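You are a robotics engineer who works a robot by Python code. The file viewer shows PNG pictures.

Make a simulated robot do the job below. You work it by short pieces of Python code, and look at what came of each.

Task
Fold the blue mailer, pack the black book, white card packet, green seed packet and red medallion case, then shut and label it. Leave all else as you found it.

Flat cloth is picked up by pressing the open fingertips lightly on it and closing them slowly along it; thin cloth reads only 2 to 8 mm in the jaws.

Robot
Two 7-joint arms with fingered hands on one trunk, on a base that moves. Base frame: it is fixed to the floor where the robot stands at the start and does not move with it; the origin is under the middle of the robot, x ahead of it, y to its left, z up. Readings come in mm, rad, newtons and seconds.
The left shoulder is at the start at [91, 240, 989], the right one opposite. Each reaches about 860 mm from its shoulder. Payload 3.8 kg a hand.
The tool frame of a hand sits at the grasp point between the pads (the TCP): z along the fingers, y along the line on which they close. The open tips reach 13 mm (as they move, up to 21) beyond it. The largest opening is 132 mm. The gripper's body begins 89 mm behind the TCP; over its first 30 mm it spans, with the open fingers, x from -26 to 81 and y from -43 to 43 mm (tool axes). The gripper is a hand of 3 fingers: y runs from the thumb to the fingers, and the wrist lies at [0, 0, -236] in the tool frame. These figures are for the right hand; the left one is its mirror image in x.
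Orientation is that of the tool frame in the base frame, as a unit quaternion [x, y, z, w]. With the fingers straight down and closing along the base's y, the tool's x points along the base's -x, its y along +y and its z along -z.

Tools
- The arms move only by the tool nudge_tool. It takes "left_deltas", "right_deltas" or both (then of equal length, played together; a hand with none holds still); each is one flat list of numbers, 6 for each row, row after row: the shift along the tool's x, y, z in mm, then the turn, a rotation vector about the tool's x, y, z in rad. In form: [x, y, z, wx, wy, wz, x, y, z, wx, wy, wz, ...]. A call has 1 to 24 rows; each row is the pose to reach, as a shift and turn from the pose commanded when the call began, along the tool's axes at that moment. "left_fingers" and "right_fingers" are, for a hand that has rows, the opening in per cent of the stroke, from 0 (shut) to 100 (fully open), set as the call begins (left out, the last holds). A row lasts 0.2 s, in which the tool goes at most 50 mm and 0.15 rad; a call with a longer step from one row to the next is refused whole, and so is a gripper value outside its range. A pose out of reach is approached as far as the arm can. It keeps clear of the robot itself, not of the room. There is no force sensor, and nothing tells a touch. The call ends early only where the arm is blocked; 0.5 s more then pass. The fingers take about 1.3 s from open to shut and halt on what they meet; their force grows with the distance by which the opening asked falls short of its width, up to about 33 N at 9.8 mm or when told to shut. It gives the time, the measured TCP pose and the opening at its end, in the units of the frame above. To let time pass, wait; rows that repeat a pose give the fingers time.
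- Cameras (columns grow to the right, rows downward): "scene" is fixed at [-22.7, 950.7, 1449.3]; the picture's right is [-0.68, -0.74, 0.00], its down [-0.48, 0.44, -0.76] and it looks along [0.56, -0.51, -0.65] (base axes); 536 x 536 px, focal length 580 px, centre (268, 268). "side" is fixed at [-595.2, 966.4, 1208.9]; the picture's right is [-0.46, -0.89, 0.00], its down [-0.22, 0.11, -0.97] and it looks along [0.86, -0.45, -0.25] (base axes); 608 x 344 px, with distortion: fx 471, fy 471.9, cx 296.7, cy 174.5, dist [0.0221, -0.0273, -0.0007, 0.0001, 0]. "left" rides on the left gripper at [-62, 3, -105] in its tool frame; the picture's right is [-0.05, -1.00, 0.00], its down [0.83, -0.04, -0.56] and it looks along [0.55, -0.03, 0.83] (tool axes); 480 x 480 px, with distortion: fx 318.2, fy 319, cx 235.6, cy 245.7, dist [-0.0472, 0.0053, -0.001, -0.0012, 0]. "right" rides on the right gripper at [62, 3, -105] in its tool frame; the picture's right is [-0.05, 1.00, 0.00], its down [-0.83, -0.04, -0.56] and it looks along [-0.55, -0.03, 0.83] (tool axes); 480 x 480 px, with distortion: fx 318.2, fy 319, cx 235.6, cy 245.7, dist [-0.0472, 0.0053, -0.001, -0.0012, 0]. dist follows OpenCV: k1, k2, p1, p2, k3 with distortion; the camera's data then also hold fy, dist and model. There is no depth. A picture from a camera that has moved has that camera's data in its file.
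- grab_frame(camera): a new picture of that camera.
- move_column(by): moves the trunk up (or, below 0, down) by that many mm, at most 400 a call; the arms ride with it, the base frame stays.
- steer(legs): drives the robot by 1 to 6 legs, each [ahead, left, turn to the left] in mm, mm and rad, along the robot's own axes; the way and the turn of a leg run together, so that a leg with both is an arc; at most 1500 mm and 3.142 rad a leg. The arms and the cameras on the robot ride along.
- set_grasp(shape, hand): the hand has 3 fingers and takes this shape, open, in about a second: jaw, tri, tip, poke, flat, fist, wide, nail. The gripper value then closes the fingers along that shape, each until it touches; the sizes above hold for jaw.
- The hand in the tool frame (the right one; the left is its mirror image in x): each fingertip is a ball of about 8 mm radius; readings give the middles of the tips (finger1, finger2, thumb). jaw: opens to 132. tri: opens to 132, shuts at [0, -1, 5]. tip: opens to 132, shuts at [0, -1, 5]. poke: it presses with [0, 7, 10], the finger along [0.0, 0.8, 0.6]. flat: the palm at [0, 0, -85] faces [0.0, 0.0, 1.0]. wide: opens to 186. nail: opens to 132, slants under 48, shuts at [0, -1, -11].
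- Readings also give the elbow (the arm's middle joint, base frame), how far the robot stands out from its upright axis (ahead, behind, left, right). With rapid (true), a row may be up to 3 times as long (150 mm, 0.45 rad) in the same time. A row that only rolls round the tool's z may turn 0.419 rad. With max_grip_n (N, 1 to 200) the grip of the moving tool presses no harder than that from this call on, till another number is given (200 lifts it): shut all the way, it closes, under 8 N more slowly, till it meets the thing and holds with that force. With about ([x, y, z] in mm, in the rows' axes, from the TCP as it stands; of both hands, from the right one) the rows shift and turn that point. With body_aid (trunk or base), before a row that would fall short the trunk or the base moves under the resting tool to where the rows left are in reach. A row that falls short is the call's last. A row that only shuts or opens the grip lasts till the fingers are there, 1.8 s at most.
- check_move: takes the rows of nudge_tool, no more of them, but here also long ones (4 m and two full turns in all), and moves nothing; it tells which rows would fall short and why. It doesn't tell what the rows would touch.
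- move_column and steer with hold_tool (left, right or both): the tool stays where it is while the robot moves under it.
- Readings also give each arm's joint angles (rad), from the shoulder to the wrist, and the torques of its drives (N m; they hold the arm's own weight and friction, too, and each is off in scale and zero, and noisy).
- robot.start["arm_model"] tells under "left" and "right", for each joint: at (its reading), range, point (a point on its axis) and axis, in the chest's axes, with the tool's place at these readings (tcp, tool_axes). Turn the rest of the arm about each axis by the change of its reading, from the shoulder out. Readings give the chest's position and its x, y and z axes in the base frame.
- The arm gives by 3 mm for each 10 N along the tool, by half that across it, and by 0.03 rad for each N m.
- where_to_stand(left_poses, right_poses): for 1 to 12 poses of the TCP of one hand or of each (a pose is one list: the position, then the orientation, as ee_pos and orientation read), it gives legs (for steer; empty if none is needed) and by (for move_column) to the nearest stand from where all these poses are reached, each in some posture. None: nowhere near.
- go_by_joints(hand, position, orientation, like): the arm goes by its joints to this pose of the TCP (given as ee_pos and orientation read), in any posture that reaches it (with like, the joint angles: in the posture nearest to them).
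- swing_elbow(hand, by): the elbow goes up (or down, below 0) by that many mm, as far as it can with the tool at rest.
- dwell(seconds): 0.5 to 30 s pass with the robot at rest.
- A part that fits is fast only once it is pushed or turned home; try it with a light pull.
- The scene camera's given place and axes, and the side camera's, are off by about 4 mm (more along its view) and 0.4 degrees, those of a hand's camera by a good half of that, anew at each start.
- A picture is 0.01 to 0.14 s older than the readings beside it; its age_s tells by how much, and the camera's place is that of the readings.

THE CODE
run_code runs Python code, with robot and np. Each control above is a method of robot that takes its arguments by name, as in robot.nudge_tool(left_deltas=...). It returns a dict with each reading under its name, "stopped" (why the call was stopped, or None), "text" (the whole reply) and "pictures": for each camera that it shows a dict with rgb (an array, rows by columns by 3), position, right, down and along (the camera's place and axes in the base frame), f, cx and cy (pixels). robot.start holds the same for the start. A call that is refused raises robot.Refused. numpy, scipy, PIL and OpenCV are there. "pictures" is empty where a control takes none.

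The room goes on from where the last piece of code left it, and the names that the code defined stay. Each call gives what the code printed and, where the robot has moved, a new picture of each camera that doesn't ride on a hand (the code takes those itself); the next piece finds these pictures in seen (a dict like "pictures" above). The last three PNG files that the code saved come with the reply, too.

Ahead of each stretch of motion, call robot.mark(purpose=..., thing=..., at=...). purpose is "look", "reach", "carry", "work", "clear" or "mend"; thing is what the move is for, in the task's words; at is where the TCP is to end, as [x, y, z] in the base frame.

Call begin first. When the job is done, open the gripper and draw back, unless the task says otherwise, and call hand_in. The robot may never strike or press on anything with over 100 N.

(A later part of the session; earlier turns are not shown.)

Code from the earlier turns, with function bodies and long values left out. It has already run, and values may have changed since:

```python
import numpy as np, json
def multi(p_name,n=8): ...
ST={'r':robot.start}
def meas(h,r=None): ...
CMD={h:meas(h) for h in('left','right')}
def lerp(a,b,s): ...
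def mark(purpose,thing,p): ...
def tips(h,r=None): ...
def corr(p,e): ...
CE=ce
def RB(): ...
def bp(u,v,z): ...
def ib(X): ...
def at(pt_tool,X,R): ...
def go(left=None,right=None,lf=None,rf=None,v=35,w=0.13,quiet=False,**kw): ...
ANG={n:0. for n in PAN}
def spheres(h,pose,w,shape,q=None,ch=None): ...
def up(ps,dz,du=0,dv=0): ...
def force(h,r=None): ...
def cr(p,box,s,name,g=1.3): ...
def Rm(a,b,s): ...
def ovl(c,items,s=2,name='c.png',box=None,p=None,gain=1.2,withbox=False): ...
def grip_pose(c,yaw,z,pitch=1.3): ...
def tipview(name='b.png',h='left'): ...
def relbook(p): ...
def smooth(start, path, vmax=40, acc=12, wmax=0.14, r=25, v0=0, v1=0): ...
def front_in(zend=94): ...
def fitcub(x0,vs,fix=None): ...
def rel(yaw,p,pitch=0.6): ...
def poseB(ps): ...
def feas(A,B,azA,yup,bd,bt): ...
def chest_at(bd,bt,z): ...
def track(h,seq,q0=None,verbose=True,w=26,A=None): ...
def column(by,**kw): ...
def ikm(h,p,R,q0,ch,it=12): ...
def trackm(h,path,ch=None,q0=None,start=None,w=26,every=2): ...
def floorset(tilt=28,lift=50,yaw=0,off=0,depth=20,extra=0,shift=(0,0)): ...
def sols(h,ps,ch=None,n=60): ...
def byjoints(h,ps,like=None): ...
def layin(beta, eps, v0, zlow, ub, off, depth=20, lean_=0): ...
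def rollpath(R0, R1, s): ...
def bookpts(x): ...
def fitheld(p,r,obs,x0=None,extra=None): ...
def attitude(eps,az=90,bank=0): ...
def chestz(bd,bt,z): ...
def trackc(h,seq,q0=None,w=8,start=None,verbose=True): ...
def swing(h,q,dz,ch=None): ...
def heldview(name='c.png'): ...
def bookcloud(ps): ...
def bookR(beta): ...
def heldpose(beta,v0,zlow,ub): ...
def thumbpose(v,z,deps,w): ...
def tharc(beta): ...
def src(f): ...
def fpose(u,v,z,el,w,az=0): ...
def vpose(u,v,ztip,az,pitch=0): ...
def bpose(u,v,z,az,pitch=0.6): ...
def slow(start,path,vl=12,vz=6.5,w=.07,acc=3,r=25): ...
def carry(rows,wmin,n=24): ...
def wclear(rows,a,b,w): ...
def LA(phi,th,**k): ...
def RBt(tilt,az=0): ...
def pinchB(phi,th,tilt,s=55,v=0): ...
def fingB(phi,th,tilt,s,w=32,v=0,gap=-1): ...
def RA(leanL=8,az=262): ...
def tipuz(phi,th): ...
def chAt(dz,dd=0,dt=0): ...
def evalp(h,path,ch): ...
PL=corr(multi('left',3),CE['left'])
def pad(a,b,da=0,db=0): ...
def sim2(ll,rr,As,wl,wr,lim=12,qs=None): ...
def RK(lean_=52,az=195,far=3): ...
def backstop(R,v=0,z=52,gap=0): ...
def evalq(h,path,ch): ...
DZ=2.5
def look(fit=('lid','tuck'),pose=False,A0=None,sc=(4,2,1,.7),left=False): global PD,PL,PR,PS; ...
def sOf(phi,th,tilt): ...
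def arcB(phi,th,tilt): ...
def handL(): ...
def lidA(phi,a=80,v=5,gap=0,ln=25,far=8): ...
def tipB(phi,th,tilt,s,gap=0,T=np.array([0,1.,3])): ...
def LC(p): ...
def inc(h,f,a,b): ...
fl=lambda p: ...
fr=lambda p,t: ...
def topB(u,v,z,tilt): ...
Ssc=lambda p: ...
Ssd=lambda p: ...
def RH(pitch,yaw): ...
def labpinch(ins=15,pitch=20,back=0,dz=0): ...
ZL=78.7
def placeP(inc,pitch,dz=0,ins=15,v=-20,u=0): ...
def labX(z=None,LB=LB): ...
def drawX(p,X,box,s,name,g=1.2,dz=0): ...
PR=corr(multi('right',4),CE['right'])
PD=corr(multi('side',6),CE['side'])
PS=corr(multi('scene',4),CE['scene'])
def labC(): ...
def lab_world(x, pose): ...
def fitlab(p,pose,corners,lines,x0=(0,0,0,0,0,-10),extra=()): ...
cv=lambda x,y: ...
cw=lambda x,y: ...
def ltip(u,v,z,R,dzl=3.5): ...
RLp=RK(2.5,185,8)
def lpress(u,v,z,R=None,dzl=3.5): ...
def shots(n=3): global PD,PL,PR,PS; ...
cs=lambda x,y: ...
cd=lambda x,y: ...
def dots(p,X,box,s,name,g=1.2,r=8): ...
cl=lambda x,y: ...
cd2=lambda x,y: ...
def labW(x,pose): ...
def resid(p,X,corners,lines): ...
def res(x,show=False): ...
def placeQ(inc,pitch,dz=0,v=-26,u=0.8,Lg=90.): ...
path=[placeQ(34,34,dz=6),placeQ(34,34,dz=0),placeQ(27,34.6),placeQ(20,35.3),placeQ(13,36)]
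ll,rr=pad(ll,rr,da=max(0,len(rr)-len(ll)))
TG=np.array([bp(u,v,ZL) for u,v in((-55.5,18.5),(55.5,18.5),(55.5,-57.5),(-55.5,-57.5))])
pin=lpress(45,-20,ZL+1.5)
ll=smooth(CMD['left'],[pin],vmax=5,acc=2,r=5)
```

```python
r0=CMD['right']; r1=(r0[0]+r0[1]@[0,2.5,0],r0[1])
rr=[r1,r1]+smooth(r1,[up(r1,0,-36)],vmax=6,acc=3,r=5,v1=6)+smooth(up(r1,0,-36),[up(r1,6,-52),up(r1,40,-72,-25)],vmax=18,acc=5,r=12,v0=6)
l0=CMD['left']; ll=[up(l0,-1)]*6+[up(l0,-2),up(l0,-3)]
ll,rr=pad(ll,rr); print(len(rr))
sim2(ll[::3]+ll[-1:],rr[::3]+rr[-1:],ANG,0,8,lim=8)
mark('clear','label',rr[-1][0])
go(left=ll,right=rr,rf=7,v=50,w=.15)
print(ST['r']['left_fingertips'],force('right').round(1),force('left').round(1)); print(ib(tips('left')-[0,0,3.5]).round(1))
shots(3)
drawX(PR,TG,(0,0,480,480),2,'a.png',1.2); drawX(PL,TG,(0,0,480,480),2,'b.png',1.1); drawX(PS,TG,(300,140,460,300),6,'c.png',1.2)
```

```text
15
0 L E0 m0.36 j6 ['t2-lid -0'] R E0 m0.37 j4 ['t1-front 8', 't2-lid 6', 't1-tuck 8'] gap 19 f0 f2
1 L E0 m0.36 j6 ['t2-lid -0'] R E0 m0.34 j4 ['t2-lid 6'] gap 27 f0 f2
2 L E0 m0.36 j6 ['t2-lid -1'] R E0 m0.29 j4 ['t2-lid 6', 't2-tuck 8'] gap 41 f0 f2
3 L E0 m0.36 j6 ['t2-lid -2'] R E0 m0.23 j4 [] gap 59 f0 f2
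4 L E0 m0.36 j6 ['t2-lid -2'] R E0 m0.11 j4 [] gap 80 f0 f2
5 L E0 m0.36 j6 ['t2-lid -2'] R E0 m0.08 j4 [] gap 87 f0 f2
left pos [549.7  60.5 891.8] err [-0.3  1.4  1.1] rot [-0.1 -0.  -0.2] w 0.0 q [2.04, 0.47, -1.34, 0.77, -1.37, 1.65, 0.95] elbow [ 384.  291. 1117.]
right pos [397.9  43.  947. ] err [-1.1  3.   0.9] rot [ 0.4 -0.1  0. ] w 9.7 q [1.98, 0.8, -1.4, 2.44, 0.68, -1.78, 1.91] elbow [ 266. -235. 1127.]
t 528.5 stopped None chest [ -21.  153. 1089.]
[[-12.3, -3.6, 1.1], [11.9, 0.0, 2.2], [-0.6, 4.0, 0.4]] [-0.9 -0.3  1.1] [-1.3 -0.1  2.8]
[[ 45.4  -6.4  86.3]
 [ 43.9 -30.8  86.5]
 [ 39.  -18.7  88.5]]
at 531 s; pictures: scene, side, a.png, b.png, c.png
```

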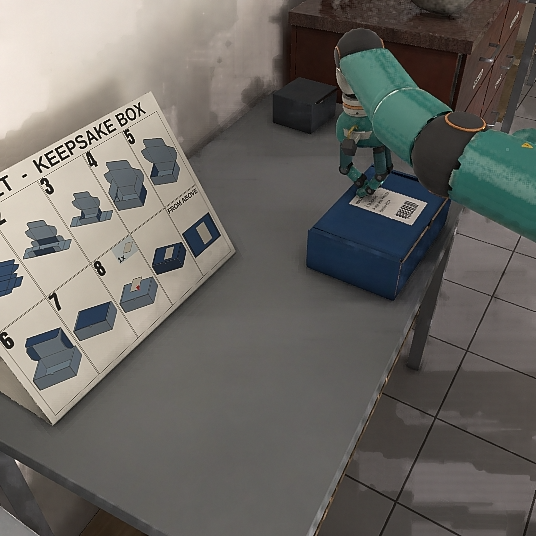

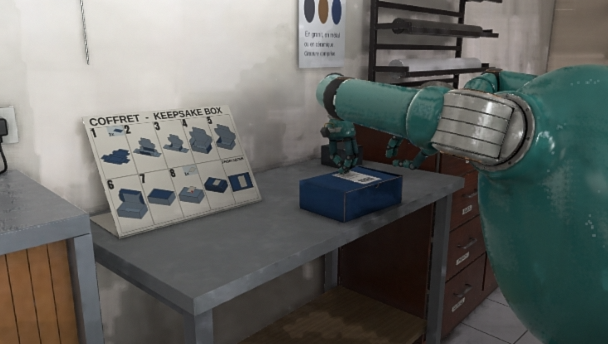

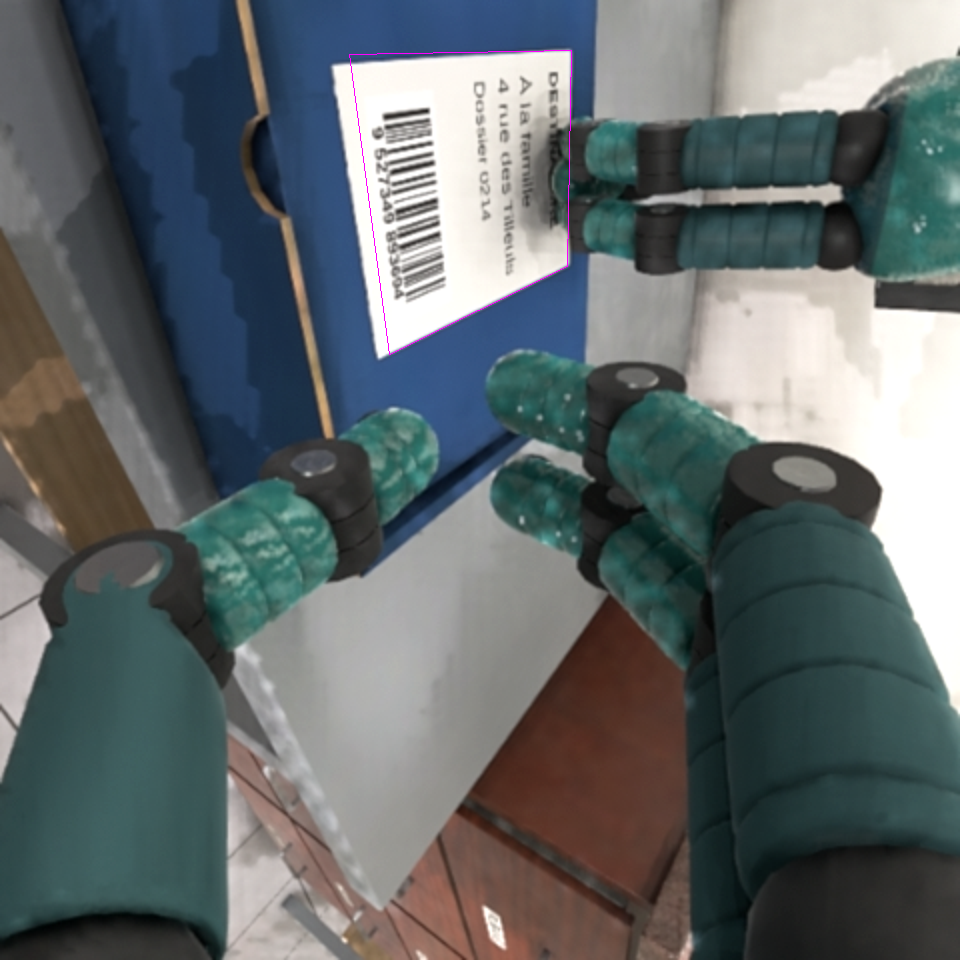

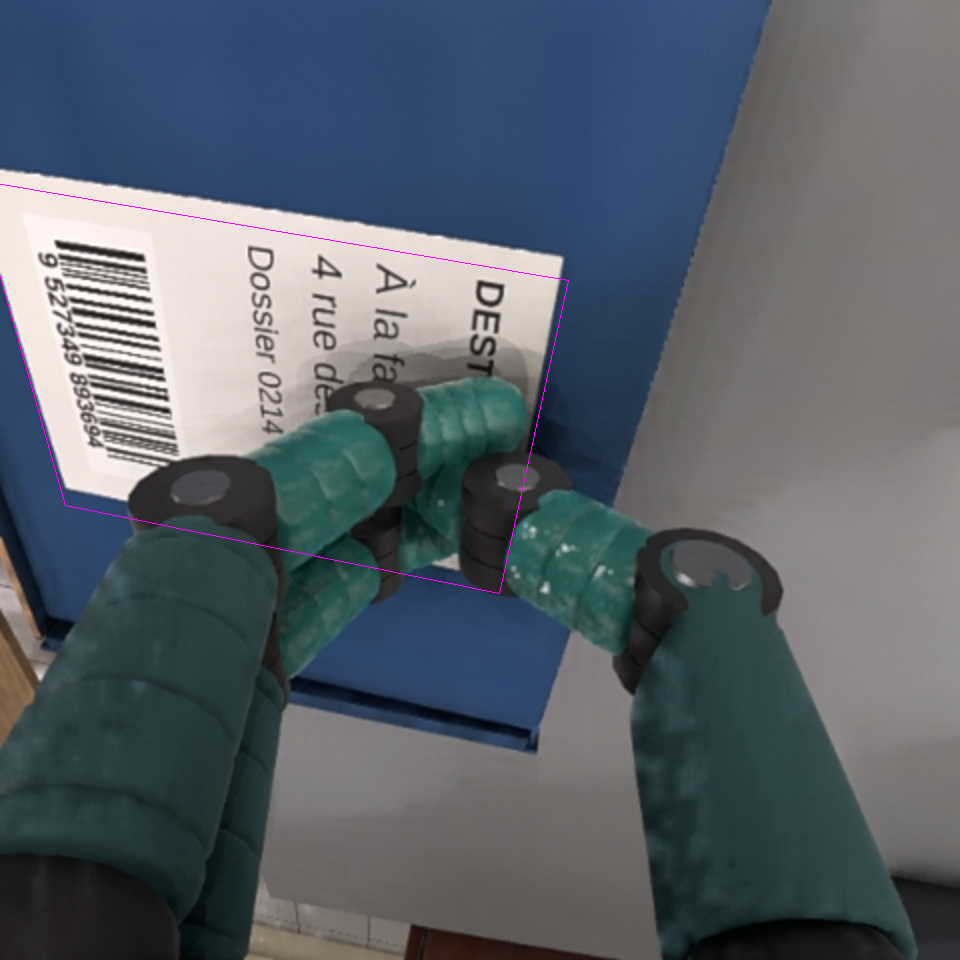

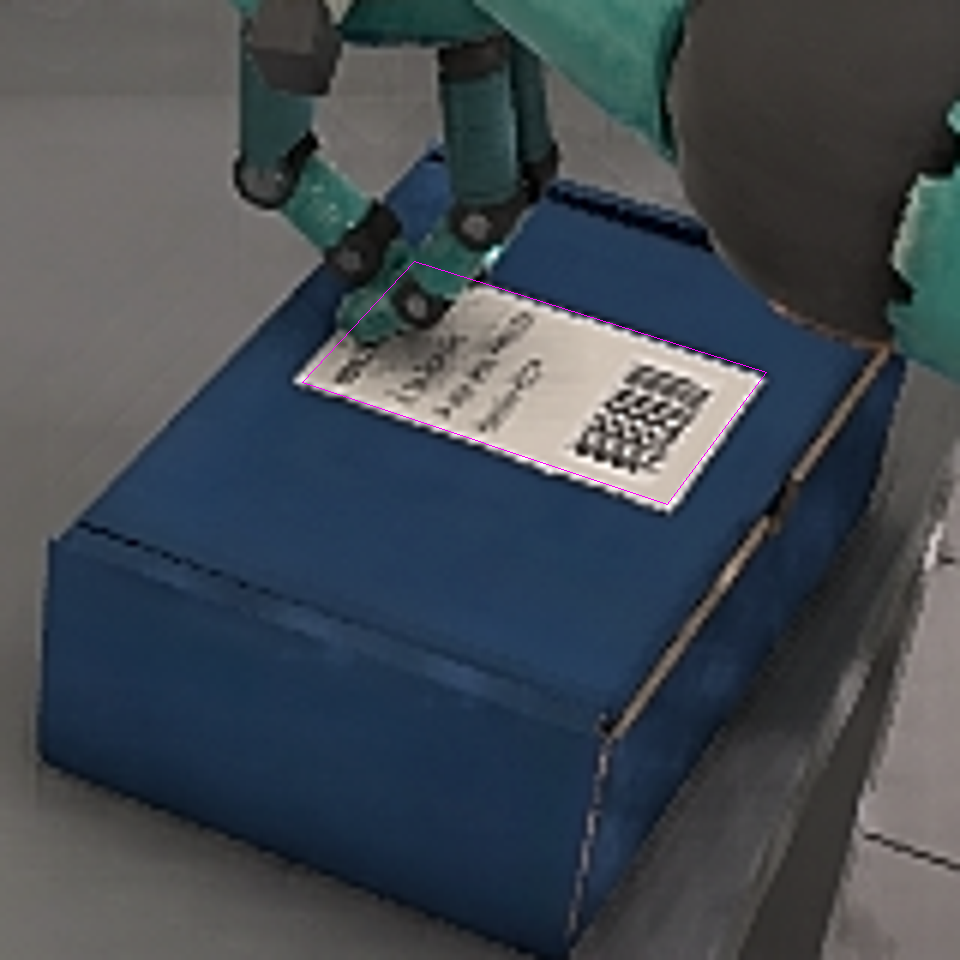

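```python
homeR=(np.array([440,-170,1000.]),RH(34,-5))
rr=smooth(CMD['right'],[homeR],vmax=30,acc=8,r=20)
D_=-4.5
l1=lpress(45,-20,ZL+D_)
ll=[lerp(CMD['left'],l1,.5),l1,l1,l1]+smooth(l1,[lpress(45,-20,ZL+12),lpress(0,-20,ZL+12),lpress(0,-20,ZL+1)],vmax=14,acc=5,r=7,v1=3)+[lpress(0,-20,ZL-2),lpress(0,-20,ZL+D_)]
ll,rr=pad(ll,rr); print(len(ll))
sim2(ll[::2],rr[::2],ANG,0,132,lim=8)
```

```text
13
0 L E0 m0.36 j6 ['t2-lid -4'] R E0 m0.07 j4 [] gap 63 palm f2
1 L E0 m0.36 j6 ['t2-lid -5'] R E0 m0.03 j4 [] gap 71 palm f2
2 L E0 m0.36 j6 ['t2-lid -1'] R E0 m0.01 j4 [] gap 100 palm f2
3 L E0 m0.35 j6 [] R E0 m0.03 j4 [] gap 132 blk f2
4 L E0 m0.37 j6 [] R E0 m0.08 j4 [] gap 162 blk f2
5 L E0 m0.38 j6 ['t2-lid 0'] R E0 m0.11 j4 [] gap 179 palm cam
6 L E0 m0.39 j6 ['t2-lid -5'] R E0 m0.11 j4 [] gap 181 palm cam
at 531 s; pictures: none, as the robot has not moved
```

```python
homeR=(np.array([500,-200,1000.]),RH(36,-8))
rr=smooth(CMD['right'],[homeR],vmax=32,acc=8,r=20)
ll,rr=pad(ll,rr); print(len(ll))
sim2(ll,rr,ANG,0,132,lim=12)
```

```text
13
0 L E0 m0.36 j6 ['t2-lid -4'] R E0 m0.07 j4 [] gap 62 palm f2
1 L E0 m0.36 j6 ['t2-lid -5'] R E0 m0.07 j4 [] gap 60 palm f2
2 L E0 m0.36 j6 ['t2-lid -5'] R E0 m0.07 j4 [] gap 63 palm f2
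3 L E0 m0.36 j6 ['t2-lid -5'] R E0 m0.08 j4 [] gap 73 palm f2
4 L E0 m0.36 j6 ['t2-lid -1'] R E0 m0.10 j4 [] gap 89 palm f2
5 L E0 m0.35 j6 ['t2-lid 8'] R E0 m0.13 j4 [] gap 104 blk f2
6 L E0 m0.35 j6 ['t2-lid 11'] R E0 m0.16 j4 [] gap 120 blk f2
7 L E0 m0.36 j6 ['t2-lid 11'] R E0 m0.21 j4 [] gap 136 palm cam
8 L E0 m0.37 j6 ['t2-lid 11'] R E0 m0.27 j4 [] gap 140 palm cam
9 L E0 m0.38 j6 ['t2-lid 7'] R E0 m0.31 j4 [] gap 149 palm cam
10 L E0 m0.38 j6 ['t2-lid 0'] R E0 m0.35 j4 [] gap 158 blk cam
11 L E0 m0.39 j6 ['t2-lid -3'] R E0 m0.37 j4 [] gap 162 blk cam
12 L E0 m0.39 j6 ['t2-lid -5'] R E0 m0.37 j4 [] gap 163 wrist cam
at 531 s; pictures: none, as the robot has not moved
```

```python
mark('work','label',ll[-1][0])
go(left=ll,right=rr,rf=100,v=50,w=.15)
print(ST['r']['left_fingertips'],force('right').round(1),force('left').round(1)); print(ib(tips('left')-[0,0,3.5]).round(1))
shots(3)
drawX(PL,TG,(0,0,480,480),2,'b.png',1.1); drawX(PS,TG,(300,140,460,300),6,'c.png',1.2)
```

```text
left pos [504.5  62.1 890.2] err [-0.6 -0.5  2.5] rot [-0.2 -0.1 -0.3] w 0.0 q [2.01, 0.6, -1.32, 1.12, -1.36, 1.61, 1.17] elbow [ 392.  330. 1120.]
right pos [ 497.8 -197.6  997.8] err [-2.2  2.4 -2.2] rot [ 0.4  0.2 -0.2] w 131.3 q [1.89, 1.52, -1.33, 2.16, 0.85, -1.07, 1.31] elbow [ 100. -381. 1164.]
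t 534.1 stopped None chest [ -21.  153. 1089.]
[[-12.1, -4.1, -0.1], [11.9, 0.0, 2.2], [-0.6, 4.0, 0.4]] [-1.3 -0.1  0.8] [-1.2 -0.3  4.5]
[[  0.9  -8.5  85.8]
 [ -1.4 -32.8  84.9]
 [ -6.2 -20.6  86.8]]
at 536 s; pictures: scene, side, b.png, c.png
```

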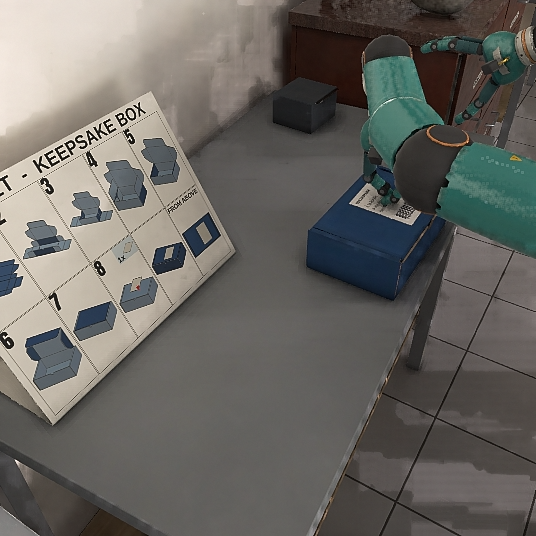

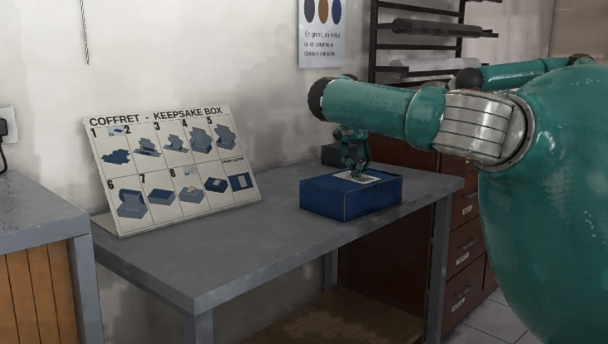

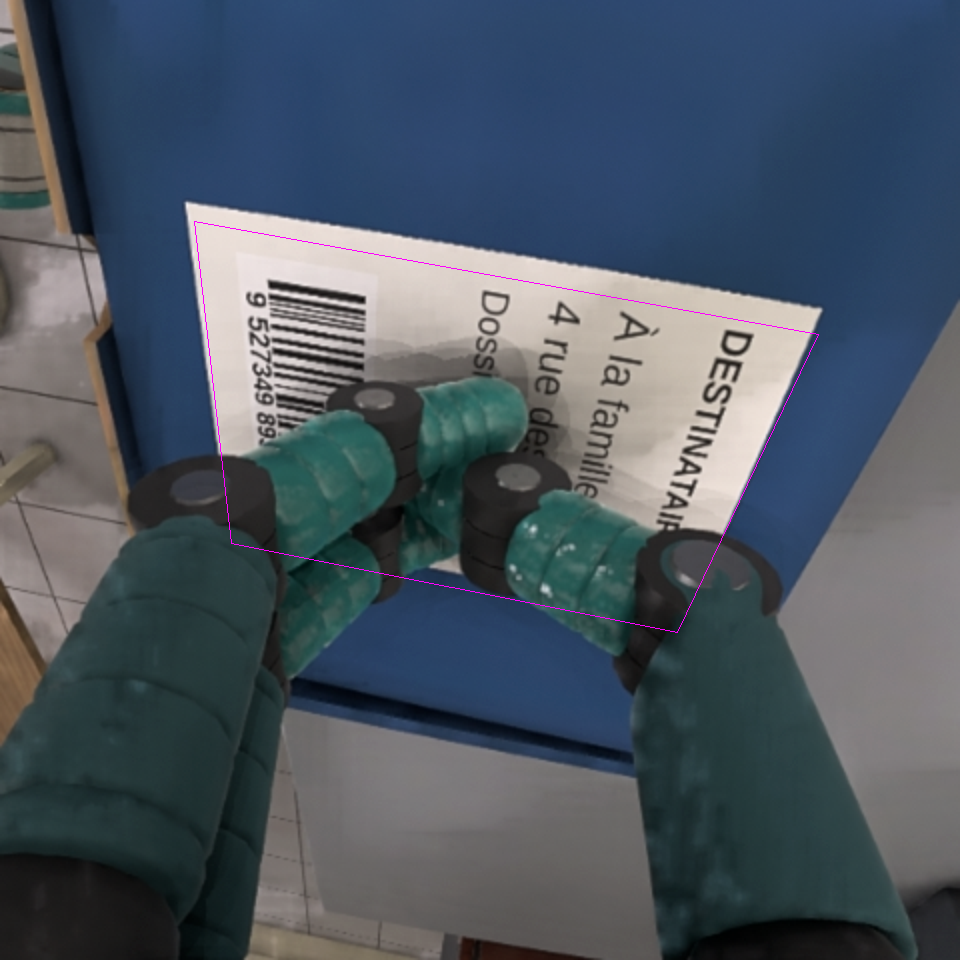

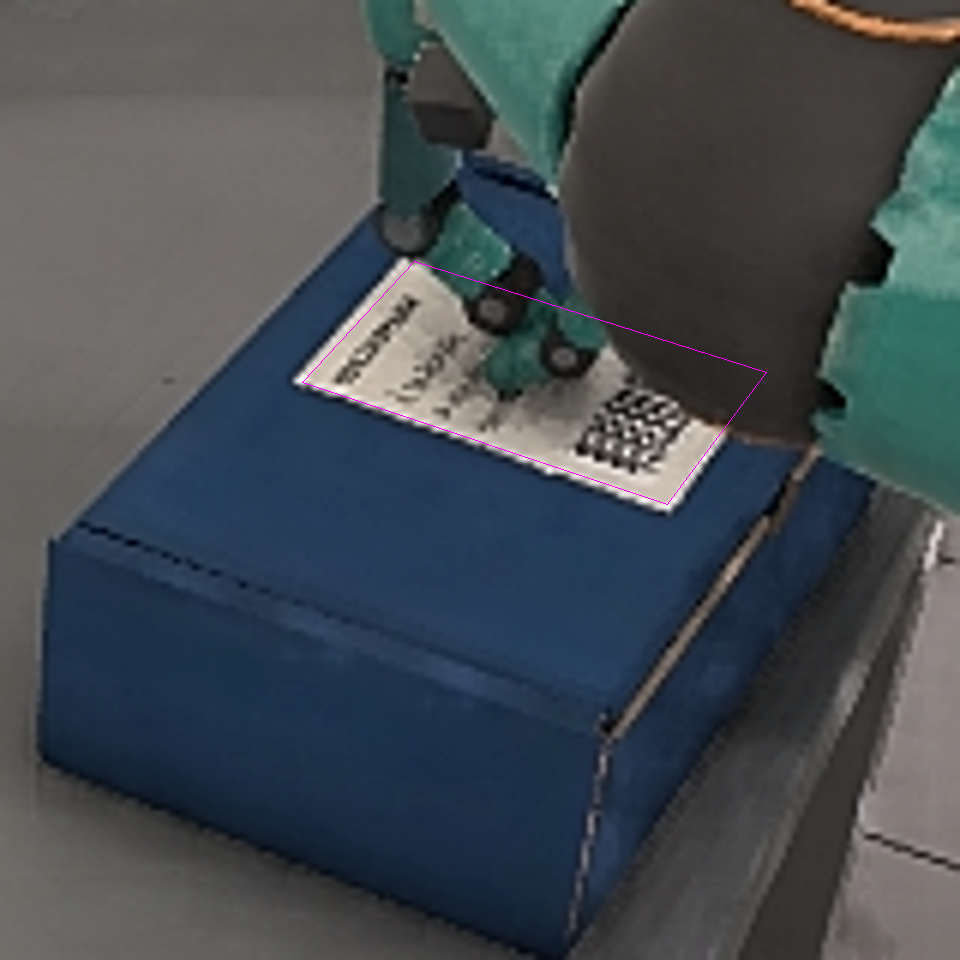

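```python
l1=lpress(0,-20,ZL-8.5); l1=(np.r_[CMD['left'][0][:2],CMD['left'][0][2]-4],CMD['left'][1])
mark('work','label',l1[0])
go(left=[lerp(CMD['left'],l1,.5),l1,l1],v=50,w=.15)
print(ST['r']['left_fingertips'],force('left').round(1)); print(ib(tips('left')-[0,0,3.5]).round(1))
shots(2)
drawX(PL,TG,(0,0,480,480),2,'b.png',1.1)
```

```text
left pos [504.4  63.1 887.5] err [-0.7  0.4  3.8] rot [-0.3 -0.2 -0.2] w 0.0 q [2.01, 0.6, -1.32, 1.12, -1.36, 1.6, 1.17] elbow [ 392.  330. 1120.]
right pos [ 497.4 -197.3  997.6] err [-2.6  2.7 -2.4] rot [ 0.4  0.2 -0.2] w 131.3 q [1.89, 1.52, -1.33, 2.16, 0.85, -1.07, 1.31] elbow [ 100. -381. 1164.]
t 537.4 stopped None chest [ -22.  154. 1089.]
[[-12.1, -4.1, -0.1], [11.5, 0.2, 0.8], [0.5, 4.5, -1.1]] [-2.1  0.9 11.6]
[[  0.7  -7.5  83.1]
 [ -1.5 -31.4  83.7]
 [ -6.5 -20.7  85.7]]
at 538 s; pictures: scene, side, b.png
```

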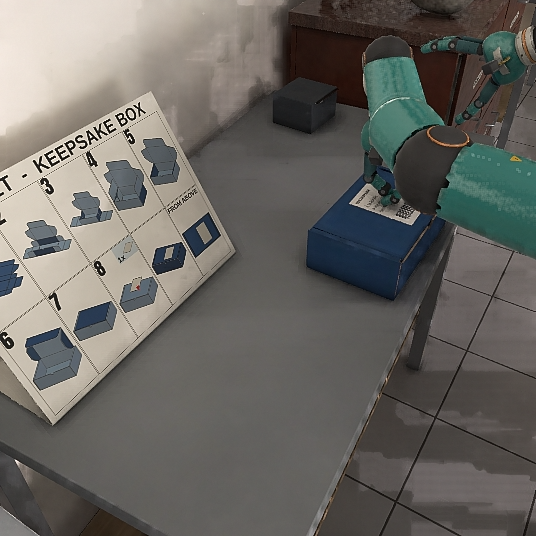

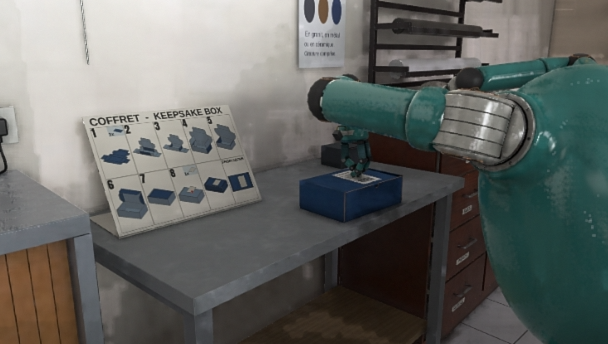

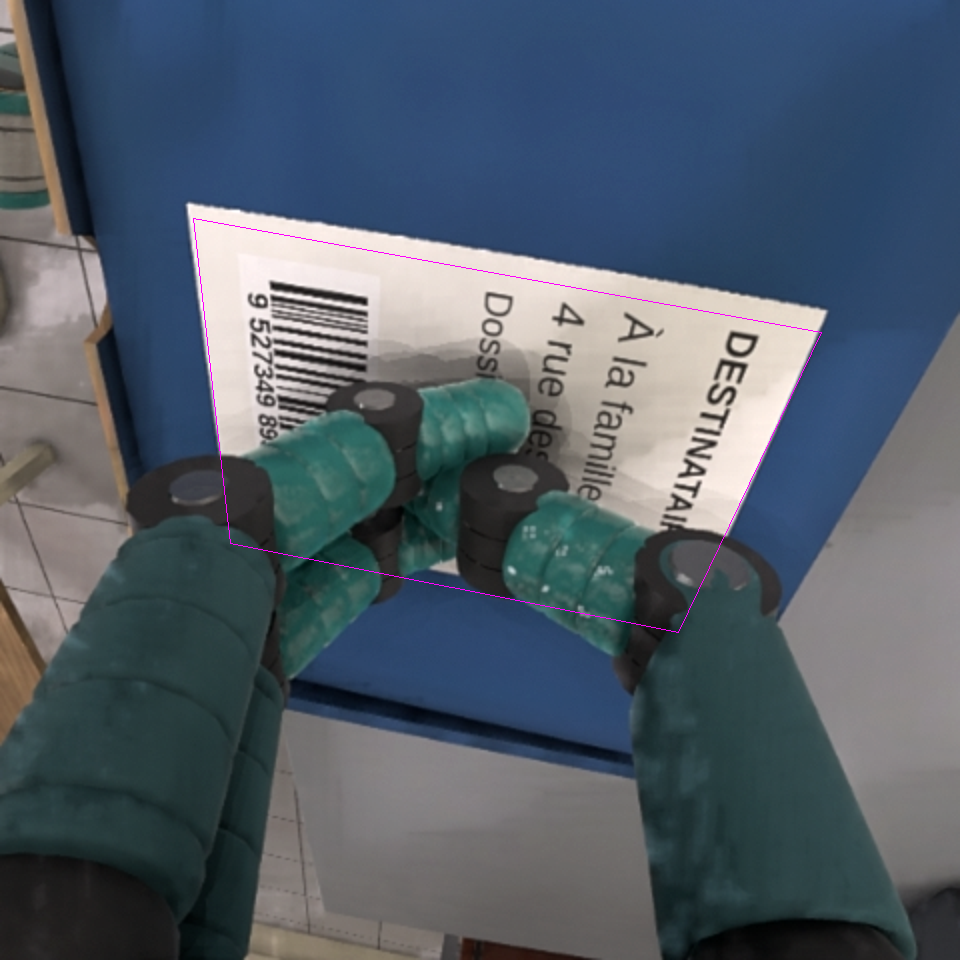

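```python
shots(3); PLa=PL; PSa=PS
base_=CMD['left'][0].copy()
def lp(u,v,z): 
    p=base_+RB()@np.array([u,v+20.,0]); p[2]=z; return (p,RLp)
ZU,ZD=903,884.5
pts=[(0,-20),(42,-34),(-40,-34),(-40,2),(42,2)]
ll=[]; cur=CMD['left']
for a,b in zip(pts[:-1],pts[1:]):
    seg=[lp(*a,893)]+smooth(lp(*a,893),[lp(*a,ZU+2),lp(*b,ZU+2),lp(*b,894)],vmax=22,acc=7,r=8,v0=4,v1=3)+[lp(*b,889),lp(*b,ZD),lp(*b,ZD),lp(*b,ZD)]
    ll+=seg; print(len(seg),[ (ib(p[0])[[0,1]].round().tolist(),round(p[0][2])) for p in seg])
sim2(ll[::5],[CMD['right']]*len(ll[::5]),ANG,0,132,lim=-3)
```

```text
10 [([-2.0, -20.0], 893), ([-0.0, -21.0], 901), ([11.0, -24.0], 905), ([29.0, -30.0], 905), ([39.0, -34.0], 901), ([40.0, -34.0], 894), ([40.0, -34.0], 889), ([40.0, -34.0], 884), ([40.0, -34.0], 884), ([40.0, -34.0], 884)]
12 [([40.0, -34.0], 893), ([39.0, -34.0], 901), ([28.0, -34.0], 905), ([9.0, -34.0], 905), ([-10.0, -34.0], 905), ([-29.0, -34.0], 905), ([-40.0, -34.0], 901), ([-42.0, -34.0], 894), ([-42.0, -34.0], 889), ([-42.0, -34.0], 884), ([-42.0, -34.0], 884), ([-42.0, -34.0], 884)]
10 [([-42.0, -34.0], 893), ([-42.0, -34.0], 901), ([-42.0, -24.0], 905), ([-42.0, -8.0], 905), ([-42.0, 1.0], 901), ([-42.0, 2.0], 894), ([-42.0, 2.0], 889), ([-42.0, 2.0], 884), ([-42.0, 2.0], 884), ([-42.0, 2.0], 884)]
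12 [([-42.0, 2.0], 893), ([-40.0, 2.0], 901), ([-29.0, 2.0], 905), ([-10.0, 2.0], 905), ([9.0, 2.0], 905), ([28.0, 2.0], 905), ([39.0, 2.0], 901), ([40.0, 2.0], 894), ([40.0, 2.0], 889), ([40.0, 2.0], 884), ([40.0, 2.0], 884), ([40.0, 2.0], 884)]
0 L E0 m0.39 j6 [] R E0 m0.36 j4 [] gap 162 blk cam
1 L E0 m0.36 j6 [] R E0 m0.36 j4 [] gap 170 palm cam
2 L E0 m0.36 j6 [] R E0 m0.36 j4 [] gap 170 palm cam
3 L E0 m0.40 j6 [] R E0 m0.36 j4 [] gap 134 blk cam
4 L E0 m0.43 j6 ['t2-lid -8'] R E0 m0.36 j4 [] gap 134 wrist cam
5 L E0 m0.41 j6 [] R E0 m0.36 j4 [] gap 154 blk cam
6 L E0 m0.43 j6 ['t2-lid -8'] R E0 m0.36 j4 [] gap 167 wrist cam
7 L E0 m0.39 j6 [] R E0 m0.36 j4 [] gap 175 blk cam
8 L E0 m0.38 j6 ['t2-lid -4'] R E0 m0.36 j4 [] gap 202 palm cam
at 538 s; pictures: none, as the robot has not moved
```

```python
mark('work','label',ll[-1][0])
go(left=ll[:22],v=50,w=.15,quiet=True); print(force('left').round(1),meas('left')[0].round(1),ST['r']['stopped'])
if not ST['r']['stopped']:
    go(left=ll[22:],v=50,w=.15); print(force('left').round(1))
shots(3); PLb=PL; PSb=PS
drawX(PL,TG,(0,0,480,480),2,'b.png',1.1); drawX(PS,TG,(300,140,460,300),6,'c.png',1.2)
```

```text
[-2.1  0.5  7.9] [463.4  52.2 889.2] None
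left pos [548.6  81.6 890.9] err [-0.   0.3  6.4] rot [-0.2 -0.1 -0.3] w 0.0 q [2.01, 0.56, -1.32, 0.89, -1.38, 1.64, 0.98] elbow [ 390.  318. 1117.]
right pos [ 496.9 -197.7  999.3] err [-3.1  2.3 -0.7] rot [ 0.4  0.2 -0.2] w 131.3 q [1.89, 1.52, -1.33, 2.16, 0.85, -1.07, 1.31] elbow [  97. -379. 1159.]
t 547.5 stopped None chest [ -22.  154. 1089.]
[-2.6  0.8 12. ]
at 550 s; pictures: scene, side, b.png, c.png
```

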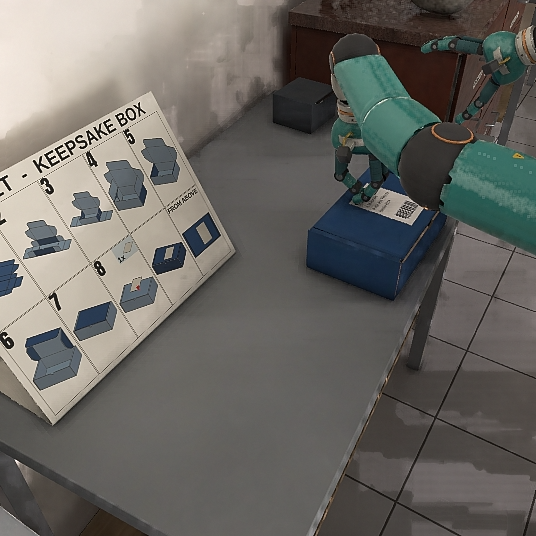

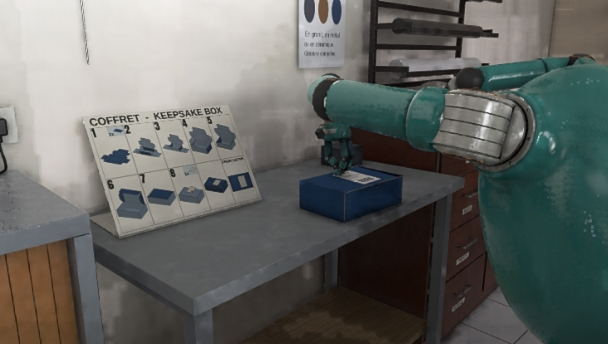

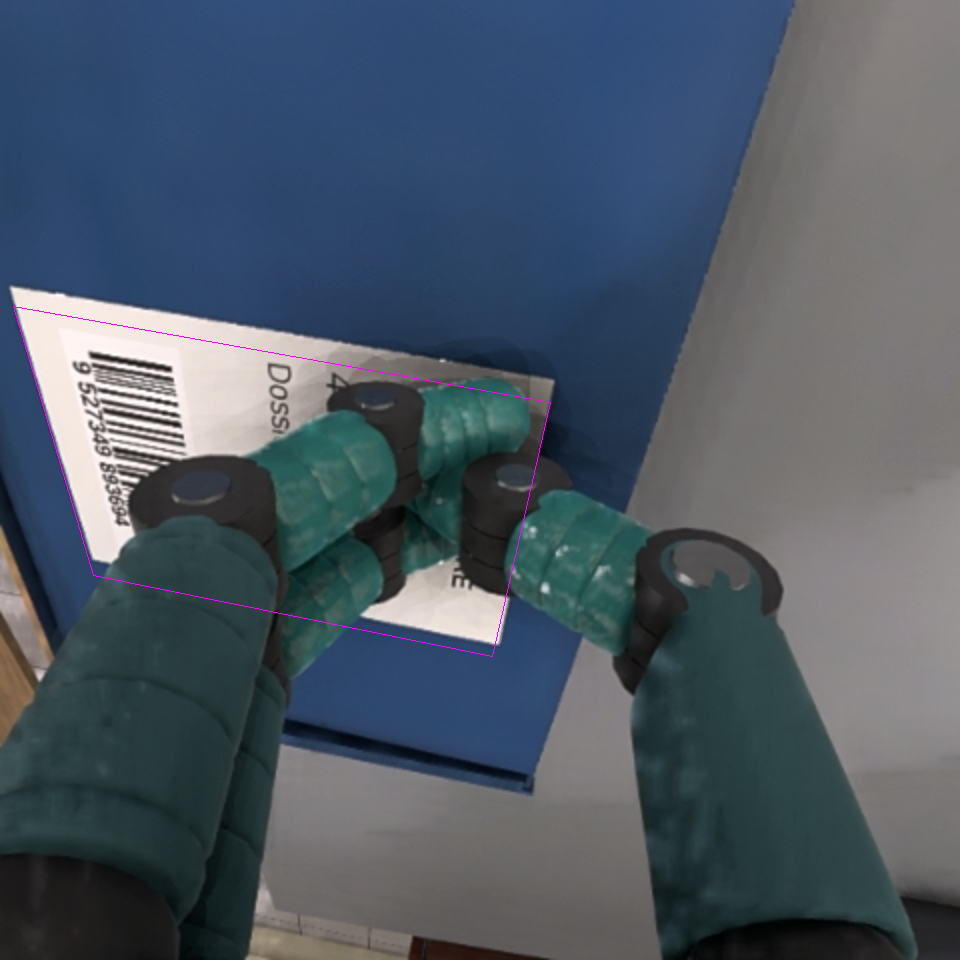

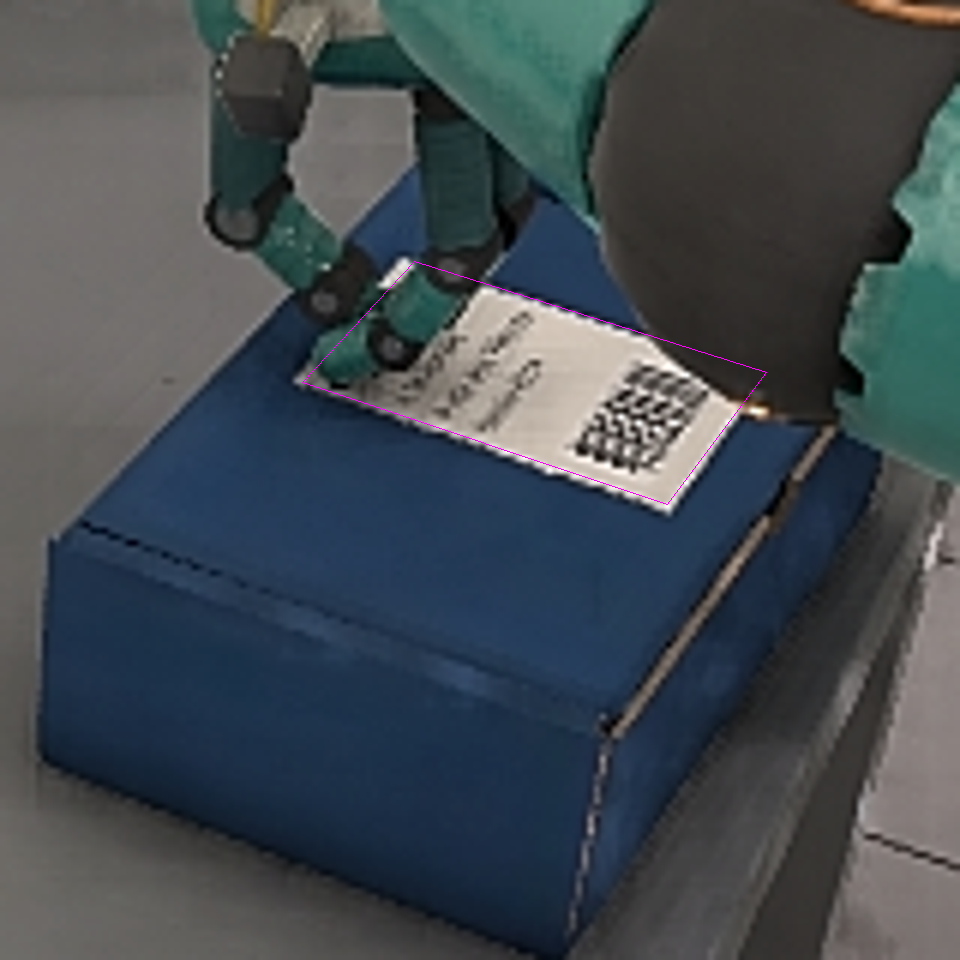

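```python
ll=[lp(42,2,888),lp(42,2,891.3)]+[lp(42,v,891.3) for v in (0,-3,-6,-8)]
mark('work','label',ll[-1][0])
go(left=ll,v=50,w=.15); print(force('left').round(1),ST['r']['left_fingertips'])
shots(3)
drawX(PL,TG,(0,0,480,480),2,'b.png',1.1); drawX(PS,TG,(300,140,460,300),6,'c.png',1.2)
```

```text
left pos [546.8  73.  892.3] err [-1.1  1.7  1. ] rot [-0.2  0.2 -0.3] w 0.0 q [2.02, 0.53, -1.32, 0.86, -1.38, 1.65, 0.98] elbow [ 386.  310. 1118.]
right pos [ 499.  -196.8  998. ] err [-1.   3.2 -2. ] rot [ 0.4  0.2 -0.2] w 131.3 q [1.89, 1.52, -1.33, 2.17, 0.85, -1.07, 1.31] elbow [  97. -380. 1166.]
t 551.7 stopped None chest [ -21.  151. 1089.]
[-0.9 -0.7  1. ] [[-11.5, -4.2, 1.7], [11.7, -0.7, 3.4], [-0.6, 3.7, 0.2]]
at 554 s; pictures: scene, side, b.png, c.png
```

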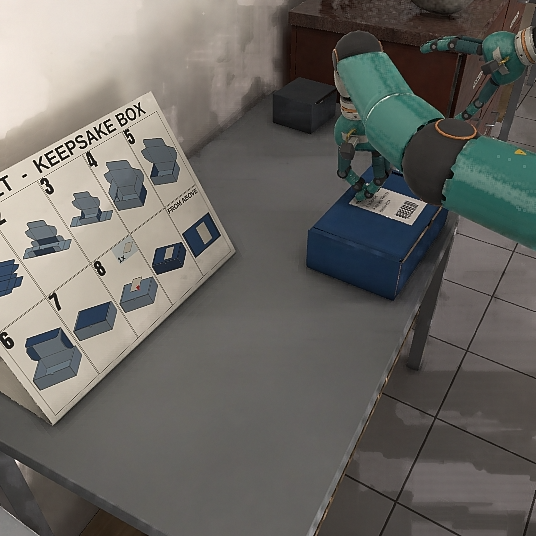

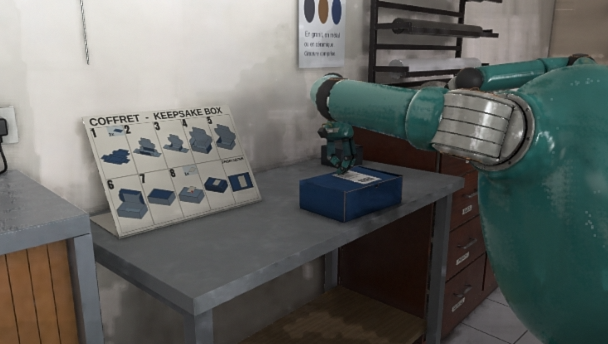

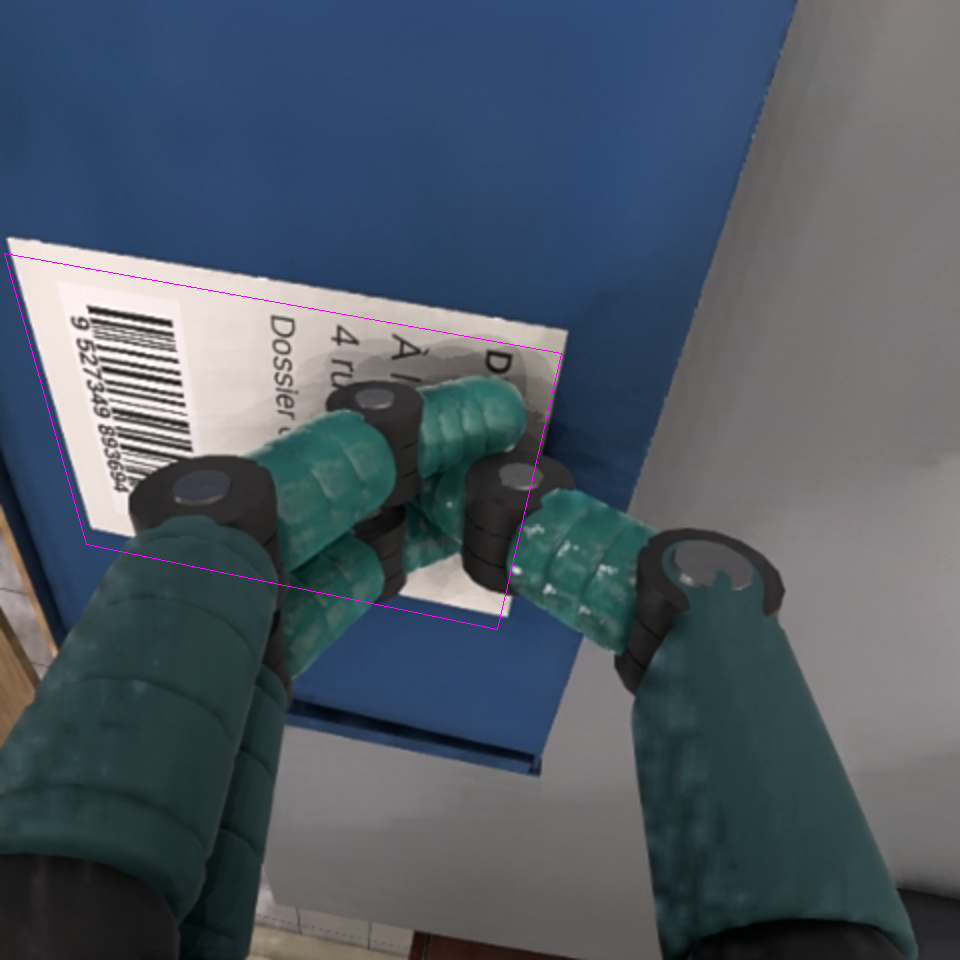

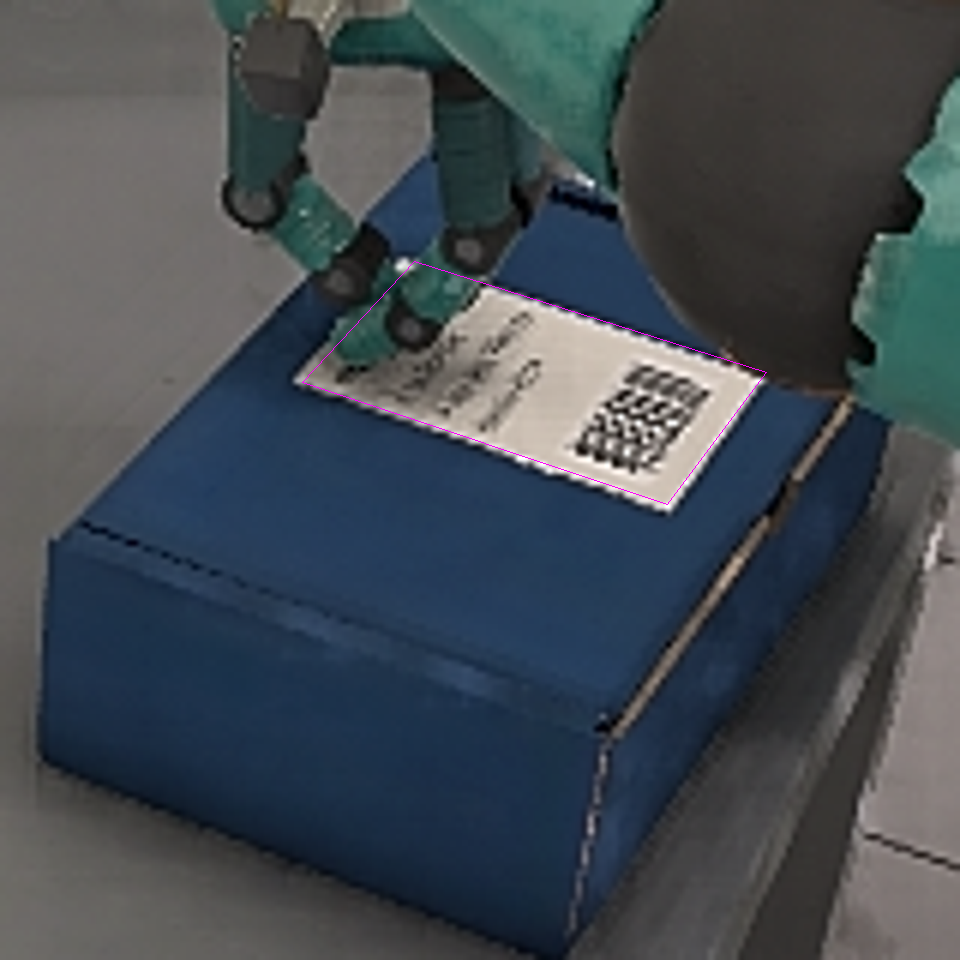

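```python
homeL=(np.array([450,380,1010.]),RK(12,190,0))
ll=smooth(CMD['left'],[up(CMD['left'],50),(np.array([525,170,985.]),RK(6,186,5)),homeL],vmax=36,acc=9,r=35); print(len(ll))
sim2(ll,[CMD['right']]*len(ll),ANG,132,132,lim=25)
```

```text
14
0 L E0 m0.35 j6 ['f2-lid 18'] R E0 m0.36 j4 [] gap 191 palm cam
1 L E0 m0.33 j6 [] R E0 m0.36 j4 [] gap 187 f0 cam
2 L E0 m0.31 j6 [] R E0 m0.36 j4 [] gap 188 f0 cam
3 L E0 m0.31 j6 [] R E0 m0.36 j4 [] gap 202 f0 cam
4 L E0 m0.32 j6 [] R E0 m0.36 j4 [] gap 227 f1 cam
5 L E0 m0.32 j6 [] R E0 m0.36 j4 [] gap 254 f1 cam
6 L E0 m0.33 j6 [] R E0 m0.36 j4 [] gap 283 f1 cam
7 L E0 m0.34 j6 [] R E0 m0.36 j4 [] gap 314 f1 cam
8 L E0 m0.35 j6 [] R E0 m0.36 j4 [] gap 345 f1 cam
9 L E0 m0.36 j6 [] R E0 m0.36 j4 [] gap 362 upper upper
10 L E0 m0.38 j6 [] R E0 m0.36 j4 [] gap 362 upper upper
11 L E0 m0.39 j6 [] R E0 m0.36 j4 [] gap 362 upper upper
12 L E0 m0.40 j6 [] R E0 m0.36 j4 [] gap 362 upper upper
13 L E0 m0.40 j6 [] R E0 m0.36 j4 [] gap 362 upper upper
at 554 s; pictures: none, as the robot has not moved
```

```python
mark('clear','blue mailer',homeL[0])
go(left=ll[:3],v=50,w=.15,quiet=True)
PLc=corr(multi('left',1),CE['left']); PLc['position']=PLc['position']-[0,0,DZ]
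go(left=ll[3:],lf=100,v=50,w=.15)
shots(4)
drawX(PLc,TG,(0,0,480,480),2,'a.png',1.1); cr(PL,(0,0,480,480),2,'b.png',1.1); cr(PD,(280,120,430,240),7,'c.png',1.4)
```

```text
left pos [ 451.1  381.4 1011.8] err [1.1 1.4 1.8] rot [-0.1 -0.3 -0. ] w 130.6 q [1.9, 1.71, -1.11, 1.88, -1.1, 1.6, 0.98] elbow [ 246.  633. 1175.]
right pos [ 498.8 -196.9  998.8] err [-1.2  3.1 -1.2] rot [ 0.4  0.1 -0. ] w 131.3 q [1.95, 1.52, -1.39, 2.17, 0.86, -1.05, 1.33] elbow [  96. -380. 1171.]
t 557.9 stopped None chest [ -21.  153. 1086.]
at 558 s; pictures: scene, side, a.png, b.png, c.png
```

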